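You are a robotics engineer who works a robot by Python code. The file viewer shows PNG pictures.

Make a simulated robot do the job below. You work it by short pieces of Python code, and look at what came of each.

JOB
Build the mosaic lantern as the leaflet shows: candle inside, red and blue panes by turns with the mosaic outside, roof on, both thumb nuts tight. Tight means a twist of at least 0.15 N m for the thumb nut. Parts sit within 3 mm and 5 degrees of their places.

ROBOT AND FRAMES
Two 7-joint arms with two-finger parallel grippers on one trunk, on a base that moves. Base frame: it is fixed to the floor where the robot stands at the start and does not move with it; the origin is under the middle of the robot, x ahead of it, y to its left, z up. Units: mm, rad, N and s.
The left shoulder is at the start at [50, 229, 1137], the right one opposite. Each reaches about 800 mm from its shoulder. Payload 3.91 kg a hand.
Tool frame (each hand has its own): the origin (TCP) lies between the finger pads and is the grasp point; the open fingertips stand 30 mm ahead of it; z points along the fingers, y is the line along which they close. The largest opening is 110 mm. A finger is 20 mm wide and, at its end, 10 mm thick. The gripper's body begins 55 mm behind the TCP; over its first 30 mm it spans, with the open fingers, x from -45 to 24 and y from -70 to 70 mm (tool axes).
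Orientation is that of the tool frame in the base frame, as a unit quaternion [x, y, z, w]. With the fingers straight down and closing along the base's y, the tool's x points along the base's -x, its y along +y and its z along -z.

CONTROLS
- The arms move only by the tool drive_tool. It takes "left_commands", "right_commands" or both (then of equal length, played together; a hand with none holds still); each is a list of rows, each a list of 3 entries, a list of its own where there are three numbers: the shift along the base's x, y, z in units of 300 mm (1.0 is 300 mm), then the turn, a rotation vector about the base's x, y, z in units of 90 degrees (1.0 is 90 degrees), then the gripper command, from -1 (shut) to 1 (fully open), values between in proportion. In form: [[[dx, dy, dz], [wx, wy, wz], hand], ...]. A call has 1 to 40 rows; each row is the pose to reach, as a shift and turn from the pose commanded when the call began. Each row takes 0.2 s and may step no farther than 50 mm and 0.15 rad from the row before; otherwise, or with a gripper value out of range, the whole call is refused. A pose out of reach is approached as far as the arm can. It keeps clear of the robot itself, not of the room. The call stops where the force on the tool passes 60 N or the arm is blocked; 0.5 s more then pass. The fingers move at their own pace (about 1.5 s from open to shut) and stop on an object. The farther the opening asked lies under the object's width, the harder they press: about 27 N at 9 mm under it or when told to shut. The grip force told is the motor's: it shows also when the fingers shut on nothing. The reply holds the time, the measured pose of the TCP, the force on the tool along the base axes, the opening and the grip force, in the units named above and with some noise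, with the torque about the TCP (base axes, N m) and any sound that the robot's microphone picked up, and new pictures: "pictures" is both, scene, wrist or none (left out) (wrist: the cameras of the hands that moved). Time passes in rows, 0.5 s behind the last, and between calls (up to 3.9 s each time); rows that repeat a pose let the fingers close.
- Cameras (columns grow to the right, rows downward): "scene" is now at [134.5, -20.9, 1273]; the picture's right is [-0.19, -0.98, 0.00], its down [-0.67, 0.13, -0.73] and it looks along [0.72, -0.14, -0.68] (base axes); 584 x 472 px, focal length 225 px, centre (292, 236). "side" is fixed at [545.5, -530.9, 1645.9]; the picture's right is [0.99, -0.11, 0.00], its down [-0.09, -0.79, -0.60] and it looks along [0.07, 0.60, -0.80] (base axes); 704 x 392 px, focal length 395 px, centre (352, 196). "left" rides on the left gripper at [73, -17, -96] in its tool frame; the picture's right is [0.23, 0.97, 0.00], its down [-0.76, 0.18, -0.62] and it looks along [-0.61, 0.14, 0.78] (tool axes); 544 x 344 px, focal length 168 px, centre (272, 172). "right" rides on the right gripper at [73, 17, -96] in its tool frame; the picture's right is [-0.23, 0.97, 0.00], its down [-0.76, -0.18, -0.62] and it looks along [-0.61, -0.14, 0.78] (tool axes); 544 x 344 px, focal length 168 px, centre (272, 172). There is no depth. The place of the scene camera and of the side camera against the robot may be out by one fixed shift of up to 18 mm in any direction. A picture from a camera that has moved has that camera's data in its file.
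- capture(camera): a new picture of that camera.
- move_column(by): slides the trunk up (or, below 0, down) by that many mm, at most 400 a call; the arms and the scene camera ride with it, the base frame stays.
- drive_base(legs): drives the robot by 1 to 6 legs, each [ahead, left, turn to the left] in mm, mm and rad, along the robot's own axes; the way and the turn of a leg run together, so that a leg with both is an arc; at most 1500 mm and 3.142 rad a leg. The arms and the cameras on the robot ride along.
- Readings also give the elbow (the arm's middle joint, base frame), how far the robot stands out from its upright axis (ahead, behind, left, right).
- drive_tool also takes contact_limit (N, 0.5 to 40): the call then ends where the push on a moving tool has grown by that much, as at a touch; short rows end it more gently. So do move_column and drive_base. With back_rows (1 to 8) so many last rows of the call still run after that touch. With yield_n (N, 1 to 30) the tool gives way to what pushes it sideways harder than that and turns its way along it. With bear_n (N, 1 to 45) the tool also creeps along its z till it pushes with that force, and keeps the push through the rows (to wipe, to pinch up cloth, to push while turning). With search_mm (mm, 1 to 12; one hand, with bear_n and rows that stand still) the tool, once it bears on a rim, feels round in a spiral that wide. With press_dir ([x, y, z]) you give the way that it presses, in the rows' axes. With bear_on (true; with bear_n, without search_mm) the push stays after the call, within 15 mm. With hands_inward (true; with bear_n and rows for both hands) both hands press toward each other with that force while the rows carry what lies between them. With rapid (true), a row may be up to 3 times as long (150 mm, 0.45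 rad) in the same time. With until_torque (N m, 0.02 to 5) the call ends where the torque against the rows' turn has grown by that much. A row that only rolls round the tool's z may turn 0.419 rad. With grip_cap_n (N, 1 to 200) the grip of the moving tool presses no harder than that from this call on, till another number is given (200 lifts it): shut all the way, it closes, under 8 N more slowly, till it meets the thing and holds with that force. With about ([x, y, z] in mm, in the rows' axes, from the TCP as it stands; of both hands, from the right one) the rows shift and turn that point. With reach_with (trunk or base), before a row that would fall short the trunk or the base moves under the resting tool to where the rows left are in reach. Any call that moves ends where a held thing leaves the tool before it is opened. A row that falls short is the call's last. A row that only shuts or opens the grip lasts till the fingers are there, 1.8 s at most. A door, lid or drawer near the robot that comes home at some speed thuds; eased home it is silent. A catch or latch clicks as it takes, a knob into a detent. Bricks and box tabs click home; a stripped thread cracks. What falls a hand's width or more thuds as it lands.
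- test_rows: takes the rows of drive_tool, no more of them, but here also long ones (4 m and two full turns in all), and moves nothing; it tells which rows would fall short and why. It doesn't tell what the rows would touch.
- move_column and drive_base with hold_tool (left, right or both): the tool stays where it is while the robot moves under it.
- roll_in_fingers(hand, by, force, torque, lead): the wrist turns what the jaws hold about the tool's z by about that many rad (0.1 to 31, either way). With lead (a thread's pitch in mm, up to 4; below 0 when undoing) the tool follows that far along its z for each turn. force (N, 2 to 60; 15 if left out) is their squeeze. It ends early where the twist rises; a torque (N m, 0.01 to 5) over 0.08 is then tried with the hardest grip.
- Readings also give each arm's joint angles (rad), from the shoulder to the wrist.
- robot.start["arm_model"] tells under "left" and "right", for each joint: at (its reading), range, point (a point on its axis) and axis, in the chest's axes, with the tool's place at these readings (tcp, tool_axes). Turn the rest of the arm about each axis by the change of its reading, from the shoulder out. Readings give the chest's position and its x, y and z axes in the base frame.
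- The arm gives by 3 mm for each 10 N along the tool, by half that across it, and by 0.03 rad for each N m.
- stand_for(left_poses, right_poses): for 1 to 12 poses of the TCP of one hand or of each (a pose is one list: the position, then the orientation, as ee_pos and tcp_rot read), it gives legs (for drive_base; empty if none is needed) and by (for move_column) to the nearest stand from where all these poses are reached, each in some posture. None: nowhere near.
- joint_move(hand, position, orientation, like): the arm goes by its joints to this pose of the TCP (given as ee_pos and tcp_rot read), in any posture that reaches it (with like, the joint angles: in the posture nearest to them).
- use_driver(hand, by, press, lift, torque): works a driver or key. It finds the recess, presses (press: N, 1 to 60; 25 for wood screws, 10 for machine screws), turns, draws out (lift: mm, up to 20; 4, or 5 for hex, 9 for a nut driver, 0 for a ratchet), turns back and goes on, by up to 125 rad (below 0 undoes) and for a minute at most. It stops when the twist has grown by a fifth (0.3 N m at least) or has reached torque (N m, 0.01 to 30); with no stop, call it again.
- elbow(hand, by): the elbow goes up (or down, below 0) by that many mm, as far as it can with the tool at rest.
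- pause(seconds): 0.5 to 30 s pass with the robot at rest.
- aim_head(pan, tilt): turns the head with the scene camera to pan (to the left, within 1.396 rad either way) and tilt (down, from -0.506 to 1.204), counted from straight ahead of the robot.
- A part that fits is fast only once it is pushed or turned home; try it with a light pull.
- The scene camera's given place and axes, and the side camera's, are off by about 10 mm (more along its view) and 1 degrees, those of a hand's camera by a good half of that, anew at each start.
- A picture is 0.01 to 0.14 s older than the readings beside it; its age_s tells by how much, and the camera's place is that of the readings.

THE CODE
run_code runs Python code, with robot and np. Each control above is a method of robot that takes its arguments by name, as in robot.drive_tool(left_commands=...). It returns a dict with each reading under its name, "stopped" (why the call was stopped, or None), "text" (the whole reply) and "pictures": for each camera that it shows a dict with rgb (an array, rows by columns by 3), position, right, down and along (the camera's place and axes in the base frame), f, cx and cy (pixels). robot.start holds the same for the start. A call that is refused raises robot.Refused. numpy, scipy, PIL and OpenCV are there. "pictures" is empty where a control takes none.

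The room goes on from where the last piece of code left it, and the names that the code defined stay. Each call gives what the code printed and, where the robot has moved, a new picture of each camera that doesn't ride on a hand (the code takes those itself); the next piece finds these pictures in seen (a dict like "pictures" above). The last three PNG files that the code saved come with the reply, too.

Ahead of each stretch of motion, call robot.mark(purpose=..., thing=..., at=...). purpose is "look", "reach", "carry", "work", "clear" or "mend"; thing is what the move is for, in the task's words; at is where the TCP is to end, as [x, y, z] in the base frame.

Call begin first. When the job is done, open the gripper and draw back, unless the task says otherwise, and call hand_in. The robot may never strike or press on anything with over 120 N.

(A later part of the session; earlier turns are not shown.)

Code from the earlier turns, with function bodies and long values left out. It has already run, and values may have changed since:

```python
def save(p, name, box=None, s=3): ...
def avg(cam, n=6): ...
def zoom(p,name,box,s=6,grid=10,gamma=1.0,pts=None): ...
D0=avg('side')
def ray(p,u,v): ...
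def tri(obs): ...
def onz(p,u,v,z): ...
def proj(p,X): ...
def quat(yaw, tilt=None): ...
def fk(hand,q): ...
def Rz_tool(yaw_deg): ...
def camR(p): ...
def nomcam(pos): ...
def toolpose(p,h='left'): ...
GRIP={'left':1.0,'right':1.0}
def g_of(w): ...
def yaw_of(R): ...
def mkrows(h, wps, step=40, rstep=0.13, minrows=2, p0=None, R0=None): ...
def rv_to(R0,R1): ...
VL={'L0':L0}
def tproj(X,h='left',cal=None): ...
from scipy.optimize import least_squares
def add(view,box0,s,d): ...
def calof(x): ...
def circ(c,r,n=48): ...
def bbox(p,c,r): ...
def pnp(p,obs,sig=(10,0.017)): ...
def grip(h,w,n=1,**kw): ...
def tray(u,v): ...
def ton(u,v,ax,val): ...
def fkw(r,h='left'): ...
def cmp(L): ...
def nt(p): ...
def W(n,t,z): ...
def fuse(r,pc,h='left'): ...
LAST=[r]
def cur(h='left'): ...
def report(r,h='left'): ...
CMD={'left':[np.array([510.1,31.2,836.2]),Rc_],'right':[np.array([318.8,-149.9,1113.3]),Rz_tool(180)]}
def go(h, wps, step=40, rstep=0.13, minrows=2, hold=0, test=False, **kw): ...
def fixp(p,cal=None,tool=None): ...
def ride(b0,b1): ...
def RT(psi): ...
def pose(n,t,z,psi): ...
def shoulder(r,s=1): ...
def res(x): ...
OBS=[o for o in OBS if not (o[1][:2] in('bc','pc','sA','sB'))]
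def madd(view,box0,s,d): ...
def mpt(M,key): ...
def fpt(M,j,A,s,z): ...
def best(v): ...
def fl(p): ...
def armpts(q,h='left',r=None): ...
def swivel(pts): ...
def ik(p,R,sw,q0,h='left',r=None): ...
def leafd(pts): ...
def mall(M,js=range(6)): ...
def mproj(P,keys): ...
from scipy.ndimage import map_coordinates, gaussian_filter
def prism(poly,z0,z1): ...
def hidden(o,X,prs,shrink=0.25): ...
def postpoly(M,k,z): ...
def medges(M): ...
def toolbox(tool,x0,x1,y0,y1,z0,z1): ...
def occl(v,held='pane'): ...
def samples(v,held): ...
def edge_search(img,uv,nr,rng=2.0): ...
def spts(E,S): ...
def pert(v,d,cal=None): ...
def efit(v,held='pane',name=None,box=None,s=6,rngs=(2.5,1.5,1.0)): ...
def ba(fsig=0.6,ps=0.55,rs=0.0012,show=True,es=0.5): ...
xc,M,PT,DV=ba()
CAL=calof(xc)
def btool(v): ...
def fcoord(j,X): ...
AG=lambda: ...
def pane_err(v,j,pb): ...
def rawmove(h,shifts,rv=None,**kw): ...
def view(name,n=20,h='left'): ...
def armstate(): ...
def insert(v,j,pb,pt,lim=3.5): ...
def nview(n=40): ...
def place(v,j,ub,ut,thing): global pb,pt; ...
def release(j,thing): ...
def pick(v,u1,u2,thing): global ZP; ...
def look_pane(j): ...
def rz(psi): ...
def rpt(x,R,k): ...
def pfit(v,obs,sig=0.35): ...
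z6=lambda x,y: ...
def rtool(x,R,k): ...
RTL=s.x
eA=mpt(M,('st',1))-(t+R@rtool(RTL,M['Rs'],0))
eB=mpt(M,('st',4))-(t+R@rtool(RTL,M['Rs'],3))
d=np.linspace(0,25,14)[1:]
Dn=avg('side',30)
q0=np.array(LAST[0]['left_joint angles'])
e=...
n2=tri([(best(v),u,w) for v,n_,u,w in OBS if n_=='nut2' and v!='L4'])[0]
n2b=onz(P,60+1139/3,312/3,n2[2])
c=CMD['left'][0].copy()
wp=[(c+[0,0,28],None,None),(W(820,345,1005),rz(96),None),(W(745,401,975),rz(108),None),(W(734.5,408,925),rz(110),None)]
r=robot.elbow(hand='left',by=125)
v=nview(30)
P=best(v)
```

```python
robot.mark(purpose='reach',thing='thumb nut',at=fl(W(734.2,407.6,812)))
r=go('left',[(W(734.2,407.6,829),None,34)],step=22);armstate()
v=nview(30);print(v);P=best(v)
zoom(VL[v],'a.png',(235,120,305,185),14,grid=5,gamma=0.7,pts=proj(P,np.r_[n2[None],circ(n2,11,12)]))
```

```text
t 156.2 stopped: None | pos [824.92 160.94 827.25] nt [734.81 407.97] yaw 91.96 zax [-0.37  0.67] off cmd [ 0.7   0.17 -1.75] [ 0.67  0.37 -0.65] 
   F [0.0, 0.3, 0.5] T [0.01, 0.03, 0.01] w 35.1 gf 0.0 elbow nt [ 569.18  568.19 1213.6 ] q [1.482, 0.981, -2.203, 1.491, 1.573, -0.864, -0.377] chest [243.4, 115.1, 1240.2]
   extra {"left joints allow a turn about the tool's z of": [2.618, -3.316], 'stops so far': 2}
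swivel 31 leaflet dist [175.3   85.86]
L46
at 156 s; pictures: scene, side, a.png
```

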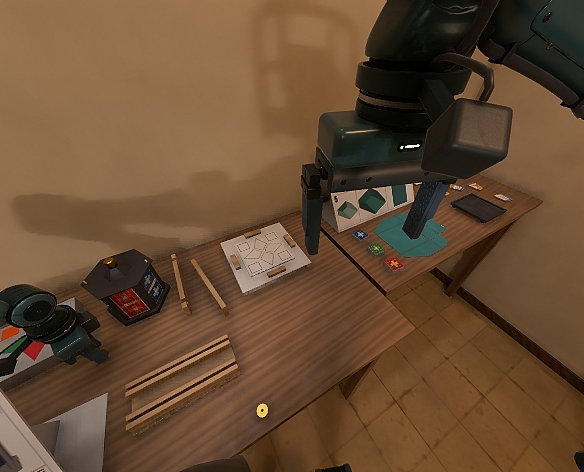

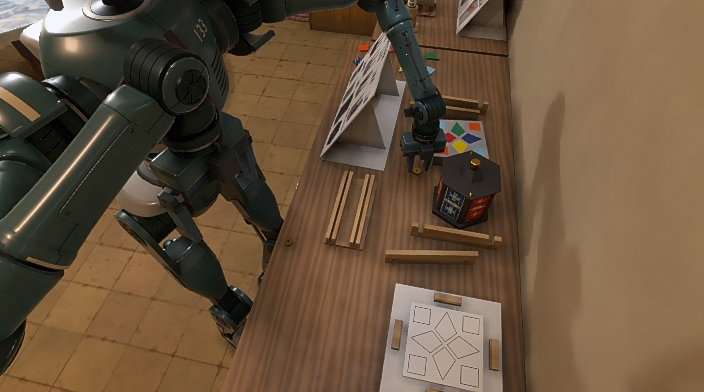

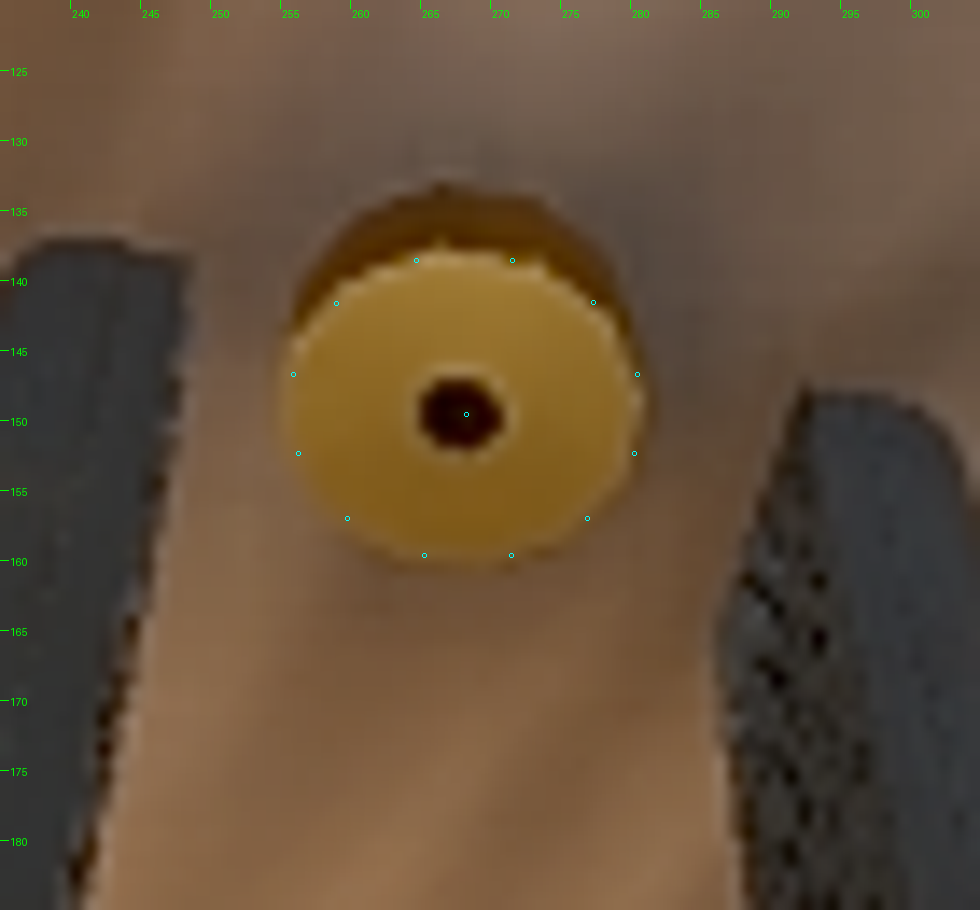

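```python
OBS.append(('L46','nut2',267.9,149.5));add('L45',(100,0),4,dict(nut2=(673,449)))
X,e=tri([(best(v_),u,w) for v_,n_,u,w in OBS if n_=='nut2' and v_ in('L45','L46')]);print(nt(X),e)
X,e=tri([(best(v_),u,w) for v_,n_,u,w in OBS if n_=='nut2' and v_!='L4']);print(nt(X),e)
X=onz(best('L46'),267.9,149.5,790.9);print(nt(X))
tg=np.array([X[0],X[1],811.4]);c=CMD['left'][0]+tg-btool('L46')[0]
r=go('left',[(c,None,None)],step=6,contact_limit=6)
assert not r['stopped']
r=grip('left',0,grip_cap_n=20);ZN=cur()[0][2];armstate()
v=nview(30);print(v)
zoom(VL[v],'a.png',(235,120,305,185),14,grid=5,gamma=0.7,pts=tproj(np.r_[[[0,0,ZN-790.9]],circ([0,0,ZN-790.9],11,12)],cal=CAL))
```

```text
[734.84 406.   788.04] [0.31 0.31]
[734.38 407.73 791.35] [0.34 0.31 0.53 0.49 0.44 0.12 0.3  0.29 0.98]
[734.22 407.62 790.9 ]
t 157.4 stopped: None | pos [823.52 160.52 810.56] nt [733.61 407.15] yaw 91.90 zax [-0.61  1.11] off cmd [-0.03 -0.1  -2.59] [ 1.11  0.61 -1.71] 
   F [1.1, -0.3, 0.9] T [0.03, 0.03, 0.04] w 35.1 gf 0.0 elbow nt [ 568.41  563.74 1194.9 ] q [1.398, 0.972, -2.135, 1.456, 1.541, -0.86, -0.382] chest [243.4, 115.0, 1239.7]
   extra {"left joints allow a turn about the tool's z of": [2.618, -3.316], 'stops so far': 2}
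t 158.7 stopped: None | pos [823.39 160.48 810.6 ] nt [733.5  407.07] yaw 91.93 zax [-1.11  0.88] off cmd [-0.16 -0.14 -2.56] [ 0.88  1.11 -1.31] 
   F [-0.2, -0.1, -0.7] T [0.01, 0.0, 0.03] w 22.2 gf 16.5 elbow nt [ 568.41  563.74 1194.9 ] q [1.398, 0.972, -2.135, 1.456, 1.543, -0.86, -0.382] chest [243.4, 115.0, 1239.7]
   extra {'left_mean force': [0.01, 0.07, 0.15], 'right_mean force': [-0.1, 0.19, -0.28], "left joints allow a turn about the tool's z of": [2.618, -3.316], 'stops so far': 2}
swivel 29 leaflet dist [160.62  74.75]
L47
at 159 s; pictures: scene, side, a.png
```

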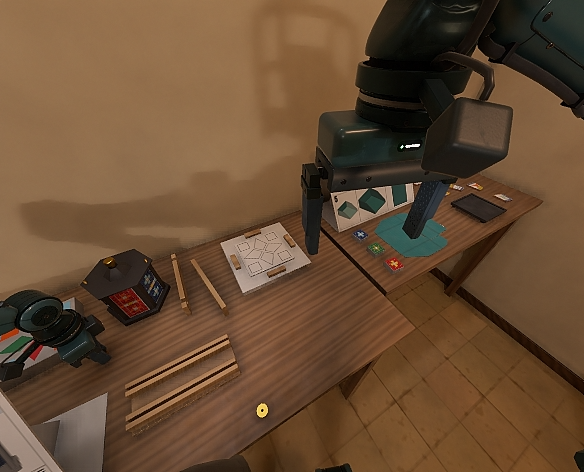

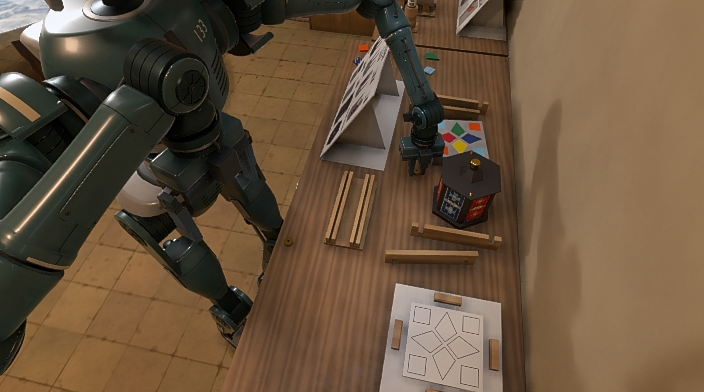

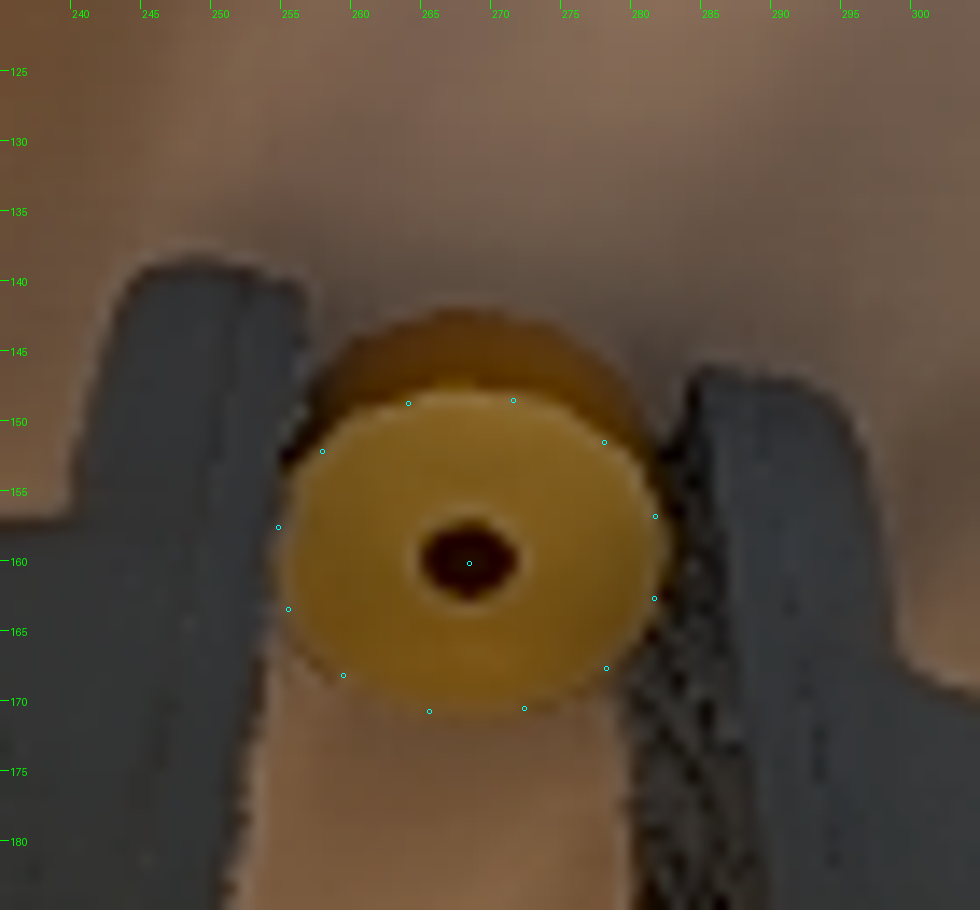

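```python
sA=mpt(M,('st',1));T=np.array([sA[0],sA[1],982.])
robot.mark(purpose='carry',thing='thumb nut',at=fl(T))
wp=[(c+[0,0,70],None,None),(W(745,407,965),rz(118),None),(W(835,388,994),rz(195),None),(T,rz(210),None)]
r=go('left',wp,step=32);armstate()
v=nview(40);print(v);P=best(v)
t44,R44=btool('L44');RC=[t44+R44@rtool(RTL,79.36,k) for k in range(6)]
zoom(VL[v],'a.png',(140,50,340,200),6,gamma=0.6,pts=np.r_[mproj(P,[('st',1),('st',4),('bc',1),('bc',2),('bc',3)]),proj(P,np.array(RC))])
zoom(VL[v],'b.png',(248,122,292,176),18,grid=5,gamma=0.7,pts=proj(P,np.array([sA,sA-[0,0,9]])))
```

```text
t 163.1 stopped: None | pos [934.53  99.76 980.76] nt [857.96 383.66] yaw 192.04 zax [ 0.42 -2.74] off cmd [ 0.52  0.2  -1.24] [-2.74 -0.42  0.65] 
   F [-0.5, -0.3, -1.5] T [-0.01, 0.01, -0.02] w 22.2 gf 16.6 elbow nt [ 598.72  511.24 1249.2 ] q [1.665, 0.796, -2.018, 1.059, 1.824, -1.274, 1.054] chest [244.0, 115.7, 1240.0]
   extra {"left joints allow a turn about the tool's z of": [4.014, -1.92], 'stops so far': 2}
swivel 21 leaflet dist [213.02 202.08]
L48
at 163 s; pictures: scene, side, a.png, b.png
```

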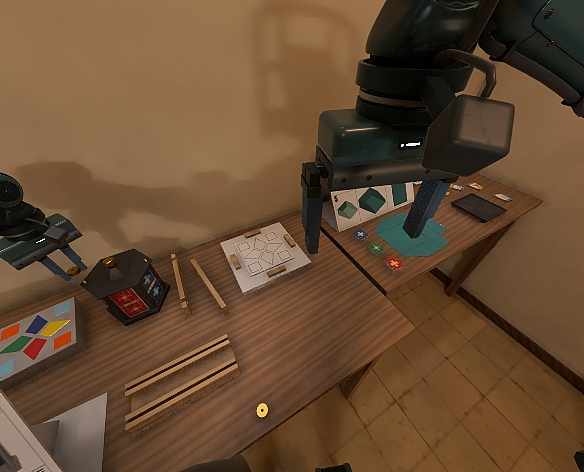

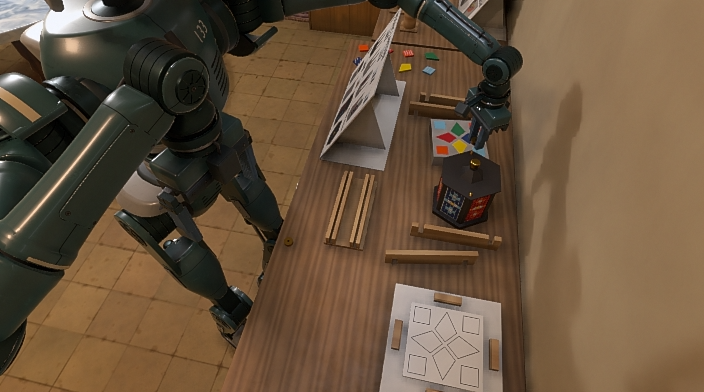

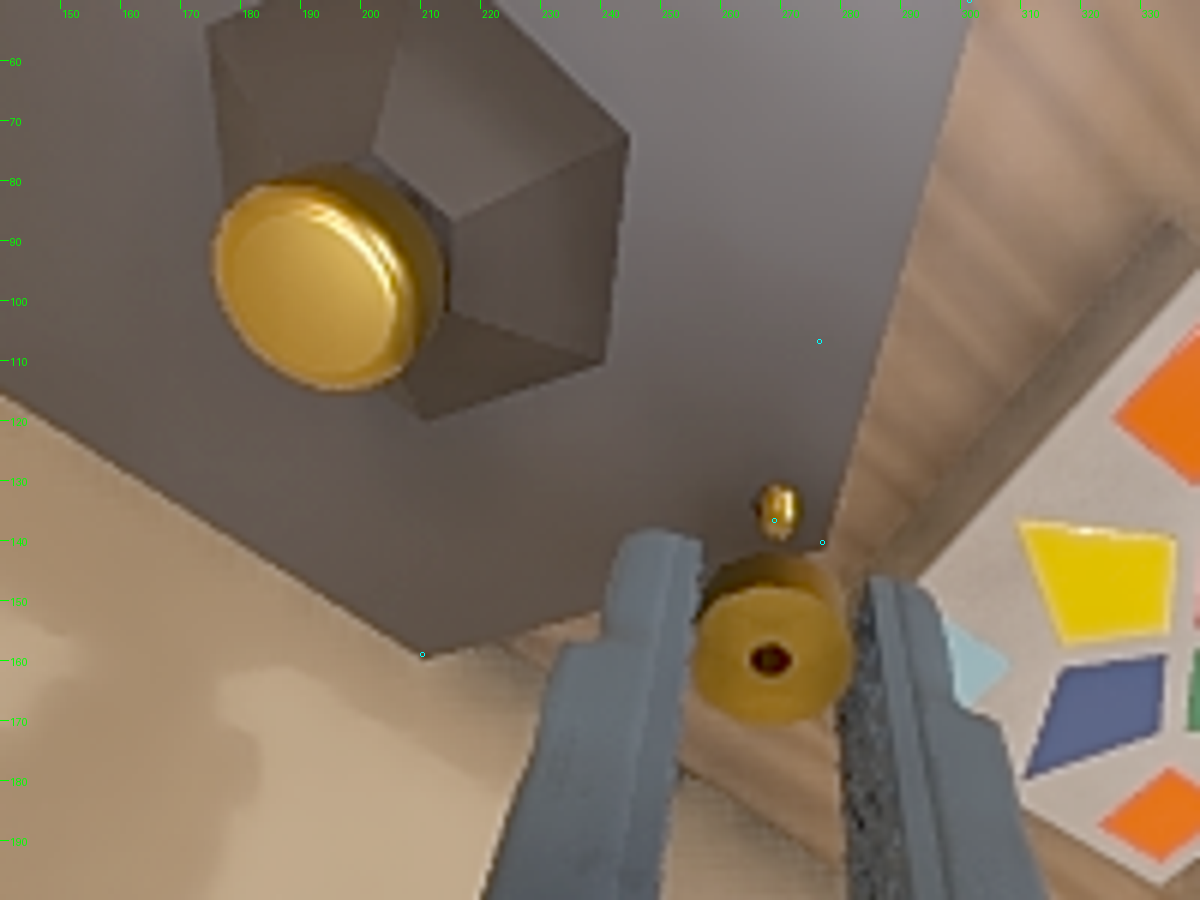

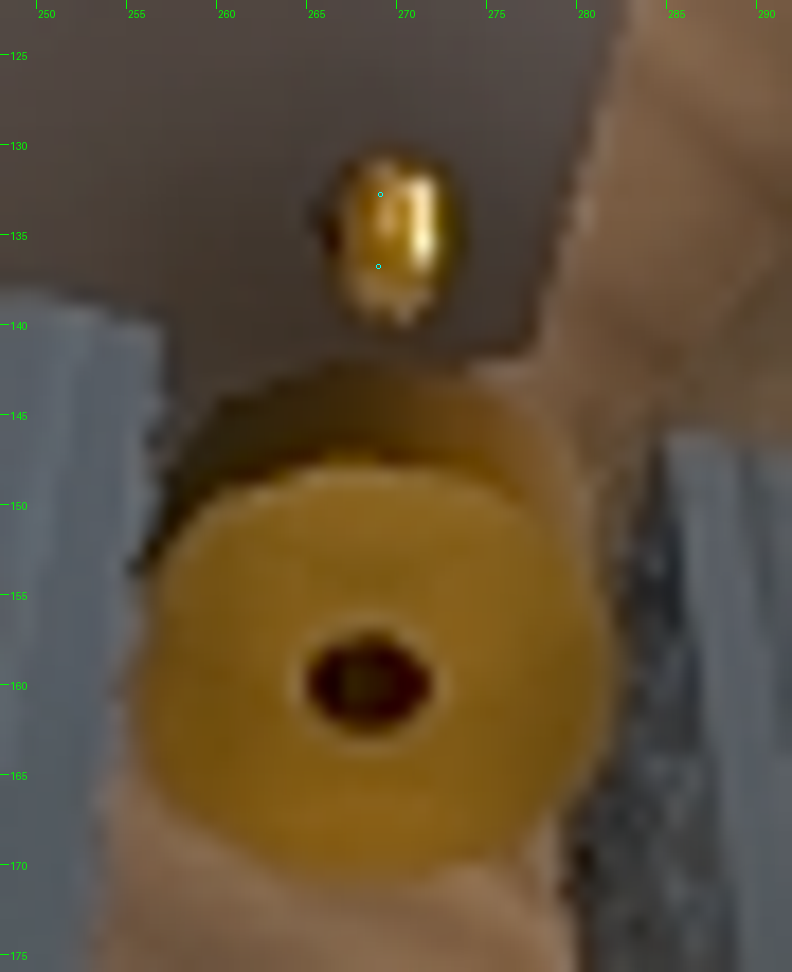

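```python
RCEN=np.mean(RC,0);RCEN[2]=912.1;RANG=np.arctan2(*(RC[0]-RC[3])[[1,0]])
def rw(R,k,z=912.1): a=RANG+np.pi/3*k;return np.array([RCEN[0]+R*np.cos(a),RCEN[1]+R*np.sin(a),z])
NUTS=[]
def rfit(v,name=None,box=(60,0,484,230),s=3,zs=0.4):
    p=VL[v];w=p['w']/2;img=gaussian_filter(p['rgb'].astype(float),(0.4,0.4,0));d=np.zeros(6)
    prs=[(*toolbox(p['tool'],-12,12,-w-15,w+15,-60,32),2),(*toolbox(p['tool'],-24,24,-58,58,-90,-55),2),(*prism(circ(RCEN,12,10),913,958),2),(*prism(circ(RCEN,19,10),913,925),0)]
    for k in (1,4): prs.append((*prism(circ(mpt(M,('st',k)),12 if k in NUTS else 3,8),912.5,934 if k in NUTS else 922),1.5))
    X=[];T=[];o=pert(v,d)['position']
    for R_,n in ((79.36,24),(31.47,8)):
        for k in range(6):
            a,b=rw(R_,k),rw(R_,k+1);nr=(a+b)/2-RCEN
            if (R_>50 and nr@(o-a)>0) or (R_<50 and nr@(o-a)<-60*27): continue
            for q in np.linspace(.08,.92,n): X.append(a+q*(b-a));T.append(b-a)
    X=np.array(X);T=np.array(T);uv=proj(pert(v,d),X);ok=~hidden(o,X,prs)&(uv[:,0]>5)&(uv[:,0]<539)&(uv[:,1]>5)&(uv[:,1]<339);X=X[ok];T=T[ok]
    for rng in (3,1.5,1):
        P=pert(v,d);uv=proj(P,X);tg=proj(P,X+T*0.01)-uv;tg/=np.linalg.norm(tg,axis=1)[:,None];nr=np.c_[-tg[:,1],tg[:,0]]
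        t,g,ok=edge_search(img,uv,nr,rng);ok&=g>10;m=(uv+t[:,None]*nr)[ok]
        so=least_squares(lambda d:np.r_[((proj(pert(v,d),X[ok])-m)*nr[ok]).sum(1)/0.3,d[:3]/[2,2,zs],d[3:]/[0.0005,0.0005,0.01]],d,loss='soft_l1',x_scale=[1,1,1,.005,.005,.005]);d=so.x
    DV[v]=d;print(v,'roof edges',len(m),'res %.2f'%(np.median(np.abs(so.fun[:-6]))*.3),'corr',nt(d[:3]),d[3:]*1000)
    if name: zoom(p,name,box,s,gamma=0.6,pts=m)
rfit('L48')
P=best('L48');SA=(onz(P,269.8,137.9,921.1)+onz(P,270.0,133.6,912.1))/2;SA[2]=921.1;print(nt(SA),nt(sA),nt(rw(66.8,0)))
NB=ton(268.45,159.9,2,ZN-790.9);NB[2]=ZN-778.4;print(NB)
def nut_err(v,S):
    t,R=btool(v);e=S-(t+R@NB);print(v,'stud - nut',nt(e),'tilt',R[:2,2]*1000);return e
e=nut_err('L48',SA)
tg=CMD['left'][0]+e+[0,0,2.5]
robot.mark(purpose='carry',thing='thumb nut',at=fl(tg))
r=go('left',[(tg,None,None)],step=9)
v=nview(40);rfit(v,'a.png');e=nut_err(v,SA)
```

```text
L48 roof edges 119 res 0.12 corr [-0.06 -0.79 -1.45] [ 0.08 -0.01  1.24]
[857.13 383.33 921.1 ] [857.54 383.31 921.07] [858.19 382.75 912.1 ]
[ 0.32 -0.12 32.2 ]
L48 stud - nut [ -0.6    0.81 -26.01] tilt [ 0.44 -2.65]
t 164.2 stopped: None | pos [934.65 101.05 956.6 ] nt [857.68 384.93] yaw 191.87 zax [ 0.47 -1.5 ] off cmd [ 0.96  0.54 -1.89] [-1.5  -0.48 -2.31] 
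   F [-0.4, 0.0, -0.9] T [0.01, 0.0, 0.05] w 22.2 gf 15.9 elbow nt [ 601.05  513.15 1241.5 ] q [1.614, 0.787, -2.011, 1.04, 1.815, -1.234, 1.044] chest [244.1, 115.5, 1240.0]
   extra {"left joints allow a turn about the tool's z of": [4.014, -1.92], 'stops so far': 2}
L49 roof edges 115 res 0.12 corr [-0.54 -0.71 -0.48] [0.07 0.06 2.89]
L49 stud - nut [ 0.17 -0.58 -2.82] tilt [ 0.41 -1.44]
at 164 s; pictures: scene, side, a.png
```

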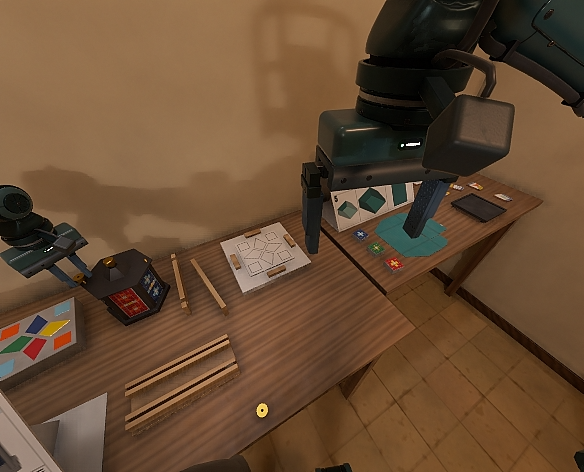

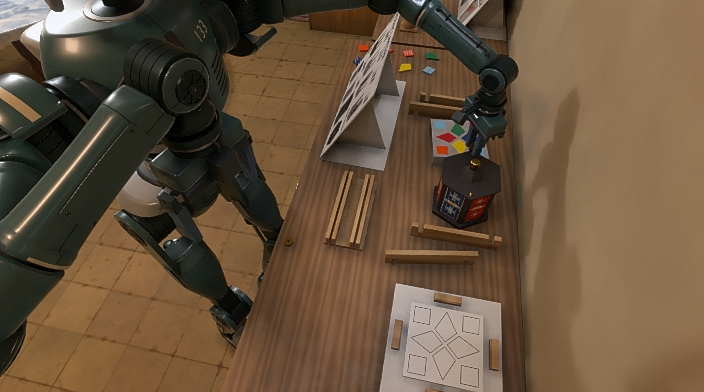

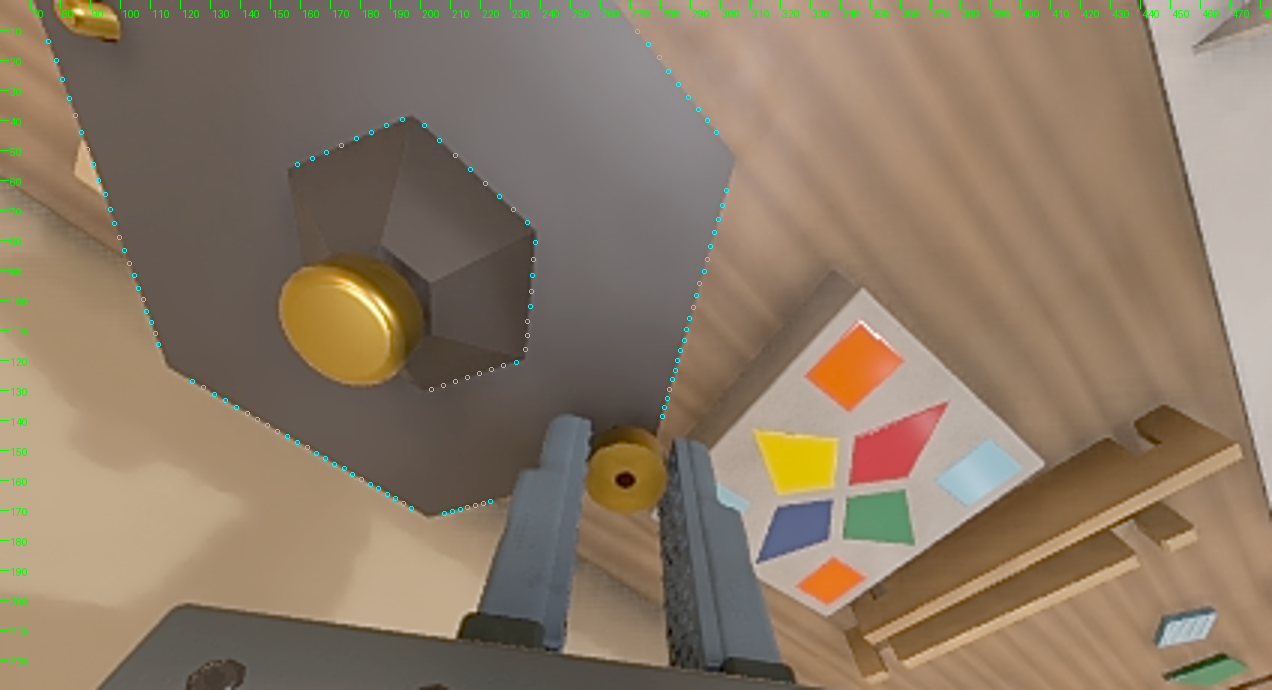

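```python
ee=e.copy();ee[2]=0
robot.mark(purpose='carry',thing='thumb nut',at=fl([SA[0],SA[1],951]))
d=np.linspace(0,9,10)[1:]
r=rawmove('left',[ee*min(1,z/2)-[0,0,z] for z in d],contact_limit=4)
v=nview(40);rfit(v);e=nut_err(v,SA)
zoom(VL[v],'a.png',(235,120,305,185),14,grid=5,gamma=0.7,pts=tproj(circ([0.3,-0.1,ZN-790.9],11.2,12),cal=CAL))
```

```text
t 166.2 stopped: None | pos [934.36 100.94 949.21] nt [857.44 384.73] yaw 191.91 zax [ 0.72 -0.89] off cmd [ 0.69  1.04 -0.28] [-0.89 -0.72 -1.58] 
   F [0.2, -0.7, 0.6] T [0.05, -0.02, -0.01] w 22.2 gf 15.9 elbow nt [ 603.02  510.95 1238.1 ] q [1.595, 0.78, -2.009, 1.028, 1.813, -1.222, 1.042] chest [244.2, 115.5, 1240.0]
   extra {"left joints allow a turn about the tool's z of": [4.014, -1.92], 'stops so far': 2}
L50 roof edges 114 res 0.13 corr [-0.12 -1.41 -1.3 ] [-0.04  0.2   0.9 ]
L50 stud - nut [0.   0.3  5.39] tilt [ 0.51 -0.93]
at 166 s; pictures: scene, side, a.png
```

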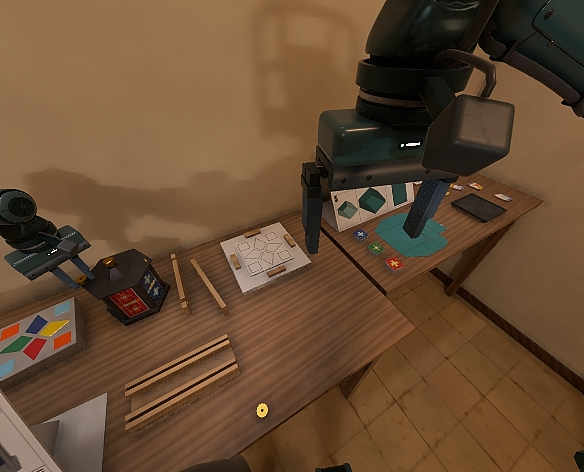

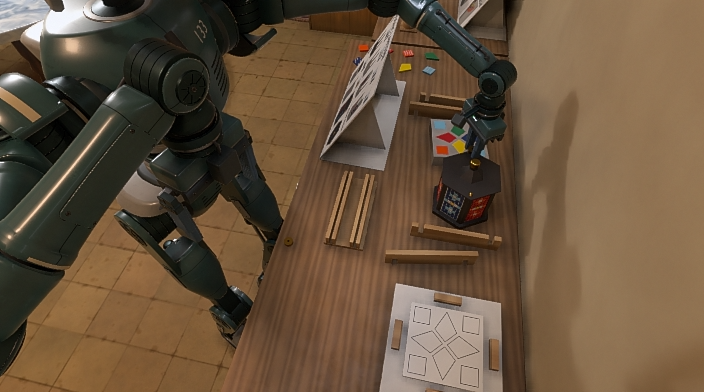

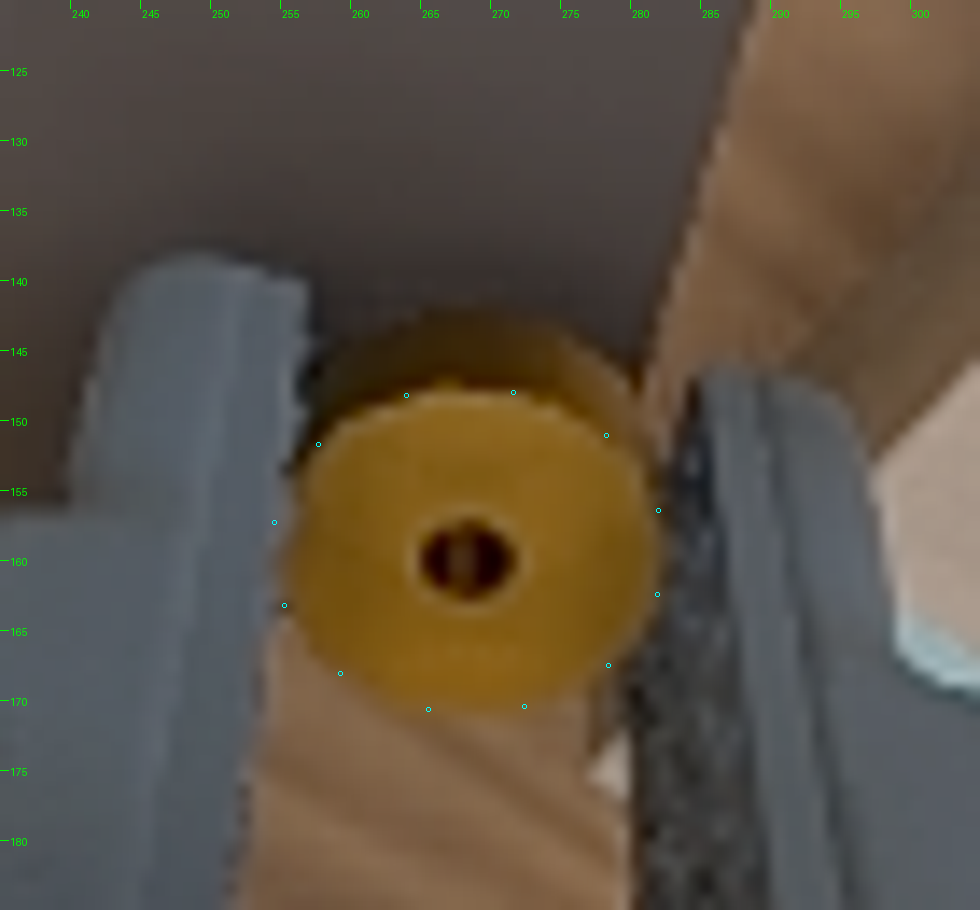

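```python
def resync(off,dyaw=None):
    p,R=cur();CMD['left']=[p-off,Rz_tool(yaw_of(R))]
def twist(ang,rs=0.3,**kw):
    n=int(np.ceil(abs(ang)/rs));rows=[[[0,0,0],[0,0,float(-ang*(i+1)/n/(np.pi/2))],GRIP['left']] for i in range(n)]
    r=robot.drive_tool(left_commands=rows,**kw);LAST[0]=r
    p,R=cur();CMD['left']=[np.r_[CMD['left'][0][:2],p[2]+1.4],Rz_tool(yaw_of(R))];report(r);return r
robot.mark(purpose='work',thing='thumb nut',at=fl([SA[0],SA[1],945]))
r=twist(3.5,bear_n=4,until_torque=0.15)
v=nview(40);rfit(v,'b.png');e=nut_err(v,SA)
zoom(VL[v],'a.png',(235,120,305,185),14,grid=5,gamma=0.7,pts=tproj(circ([0.3,-0.1,ZN-790.9],11.2,12),cal=CAL))
```

```text
t 169.1 stopped: None | pos [933.4  100.41 948.38] nt [856.69 383.94] yaw 351.34 zax [-2.83  2.45] off cmd [-0.28  0.51 -1.4 ] [ 2.45  2.83 -0.  ] 
   F [-1.4, 2.3, 4.3] T [0.0, 0.0, 0.0] w 22.2 gf 16.2 elbow nt [ 597.47  516.72 1204.3 ] q [1.433, 0.806, -1.684, 1.019, 1.602, -1.344, -2.445] chest [243.2, 114.5, 1239.1]
   extra {"left joints allow a turn about the tool's z of": [0.524, -5.411], 'stops so far': 2}
L51 roof edges 44 res 0.12 corr [ 0.53 -0.83 -0.74] [ 0.08 -0.09  1.16]
L51 stud - nut [-0.27 -0.    5.66] tilt [-2.74  2.52]
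at 169 s; pictures: scene, side, b.png, a.png
```

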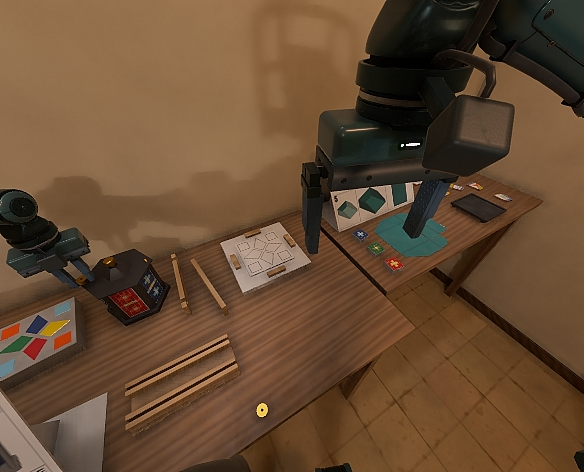

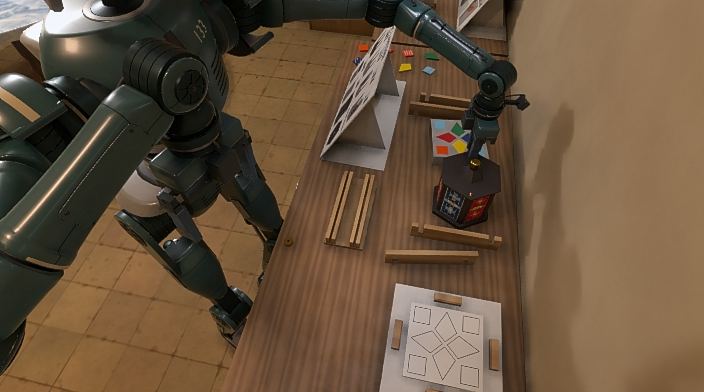

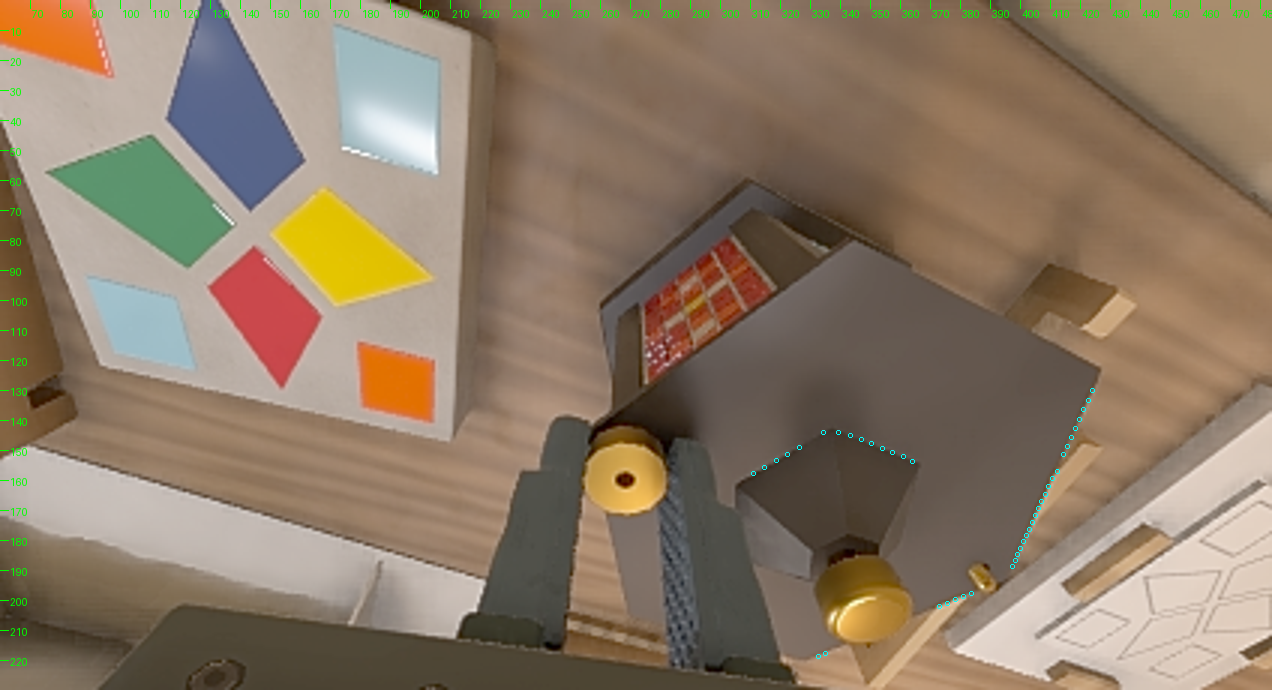

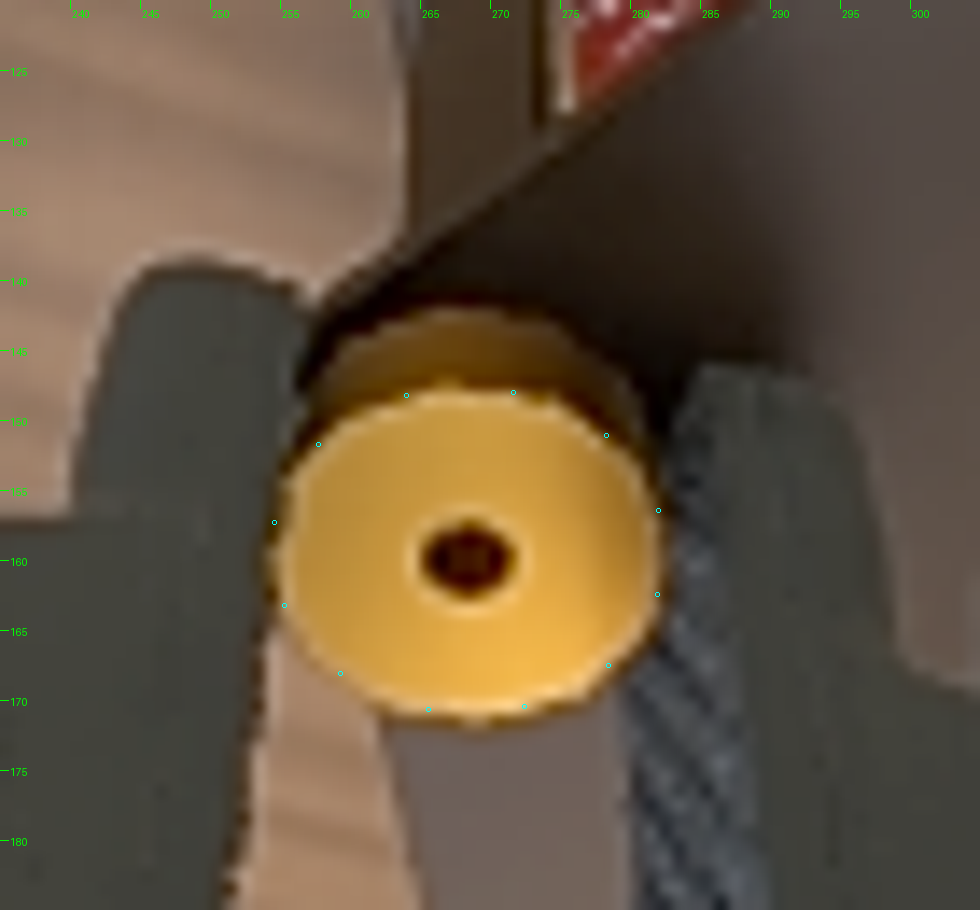

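```python
robot.mark(purpose='work',thing='thumb nut',at=fl([SA[0],SA[1],945]))
r=robot.roll_in_fingers(hand='left',by=22,force=15,torque=0.08,lead=0.8);LAST[0]=r
p,R=cur();CMD['left']=[np.r_[CMD['left'][0][:2],p[2]+1.4],Rz_tool(yaw_of(R))];report(r);armstate()
NUTS.append(1)
v=nview(40);rfit(v,'b.png');e=nut_err(v,SA)
P=best(v)
zoom(VL[v],'a.png',(235,120,305,185),14,grid=5,gamma=0.7,pts=proj(P,np.array([[SA[0],SA[1],z] for z in (924.6,926.6,928.6)])))
```

```text
t 218.1 stopped: None | pos [933.52  99.5  945.22] nt [857.08 383.11] yaw 350.20 zax [-7.26  8.26] off cmd [-0.16 -0.4  -1.4 ] [ 8.26  7.26 -0.03] 
   F [-0.4, -0.1, 0.7] T [0.01, 0.0, -0.02] w 34.6 gf 0.2 elbow nt [ 582.54  495.36 1115.9 ] q [1.005, 0.684, -0.763, 1.011, 0.983, -1.679, -2.562] chest [244.7, 114.3, 1237.4]
   extra {'left_mean force': [-0.23, 0.3, 0.0], 'right_mean force': [-0.14, -0.29, 0.1], 'the left forearm leant on something, up to 13 N': '', 'stops so far': 2, 'fingers rolled': 21.991, 'strokes': 8}
swivel -33 leaflet dist [78.9  77.29]
L52 roof edges 44 res 0.12 corr [ 0.13 -0.06 -0.48] [ 0.1  -0.08  0.62]
L52 stud - nut [-0.08 -0.07  8.55] tilt [-7.18  8.36]
at 218 s; pictures: scene, side, b.png, a.png
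```

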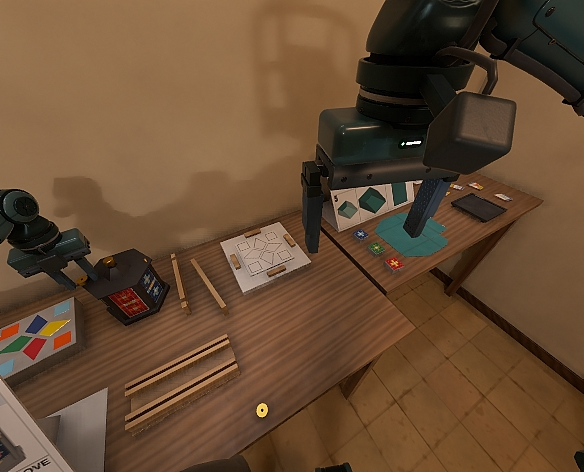

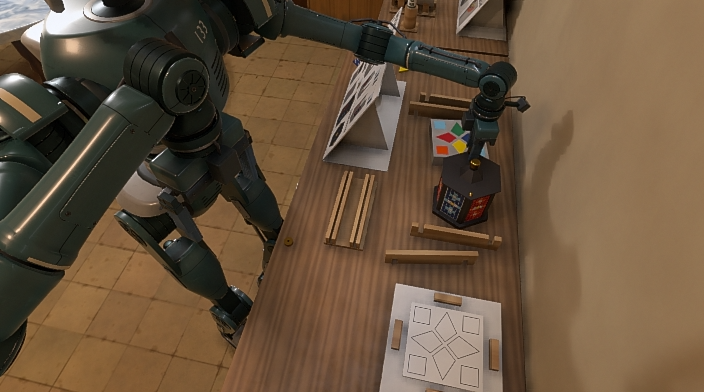

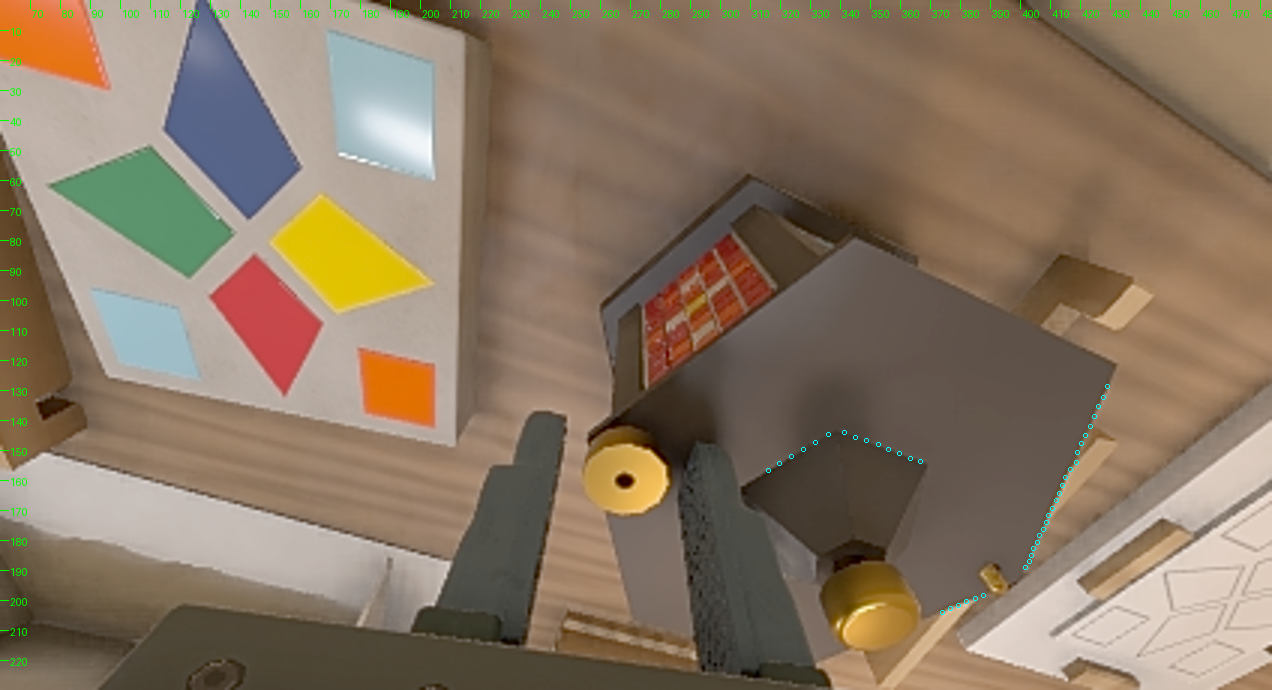

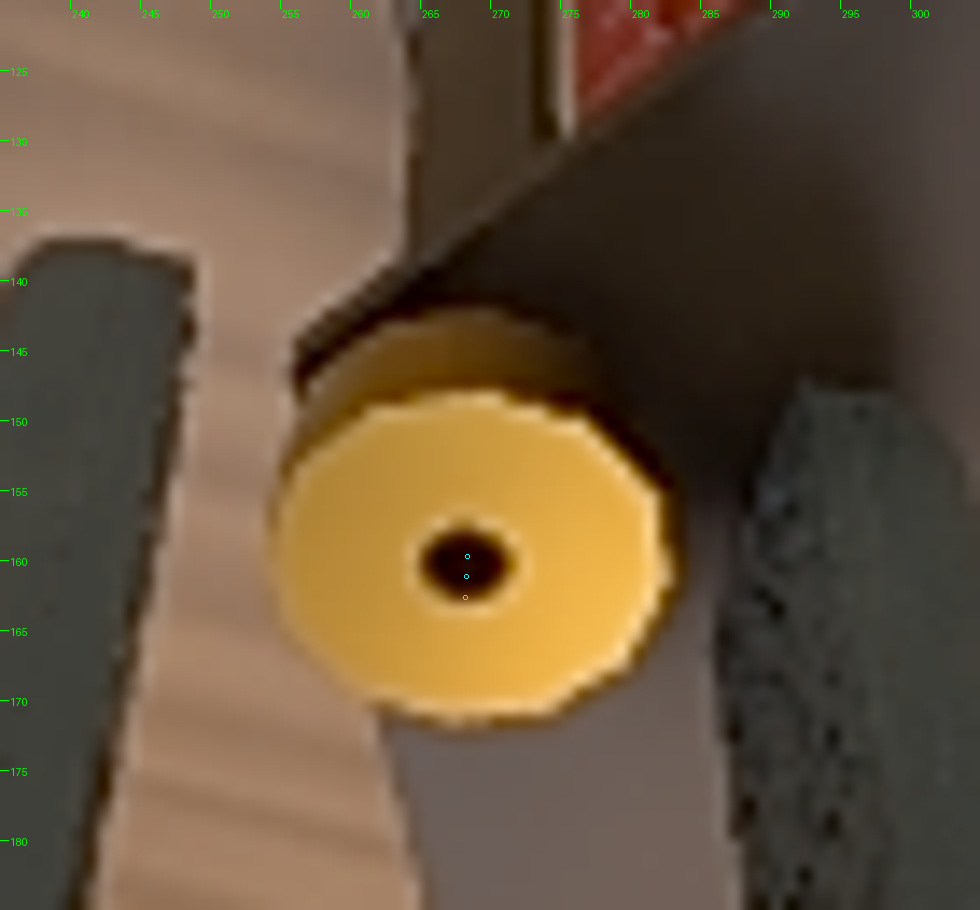

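```python
GRIP['left']=g_of(34.6)
print(r['text'][-400:])
robot.mark(purpose='mend',thing='leaflet',at=fl(cur()[0]))
r=robot.elbow(hand='left',by=170);report(r);armstate()
Dn=avg('side',20)
zoom(Dn,'a.png',(300,0,440,180),5,grid=20,gamma=0.9);zoom(D0,'b.png',(300,0,440,180),5,grid=20,gamma=0.9)
v=nview(40);rfit(v);e=nut_err(v,SA)
```

```text
ow: [219.8, -396.1, 1290.6]
the left forearm leant on something, up to 13 N
trunk travel left (down, up): [-459.0, 44.0]
robot x, y, heading: [245.0, 113.4, -0.63]
stands out: [650.0, 295.0, 486.0, 494.0]
chest position: [244.7, 114.3, 1237.4]
chest axes: [[0.8067, -0.591, 0.0], [0.591, 0.8067, 0.0], [0.0, 0.0, 1.0]]
head pan, tilt: [-0.195, 0.749]
stops so far: 2
fingers rolled: 21.991
strokes: 8
t 220.8 stopped: None | pos [933.84  99.34 945.55] nt [857.44 383.06] yaw 350.24 zax [-6.24  8.32] off cmd [ 0.17 -0.56 -1.07] [8.32 6.24 0.58] 
   F [-0.1, -0.8, 1.1] T [0.0, 0.01, 0.01] w 34.6 gf 0.0 elbow nt [ 613.17  468.72 1281.8 ] q [1.798, 0.627, -2.55, 1.009, 2.265, -1.028, -2.597] chest [243.9, 114.6, 1239.4]
   extra {'stops so far': 2}
swivel 48 leaflet dist [237.71 212.78]
L53 roof edges 42 res 0.11 corr [ 0.19 -0.42 -0.26] [ 0.06 -0.04  0.19]
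L53 stud - nut [-0.52  0.33  8.  ] tilt [-6.2   8.39]
at 221 s; pictures: scene, side, a.png, b.png
```

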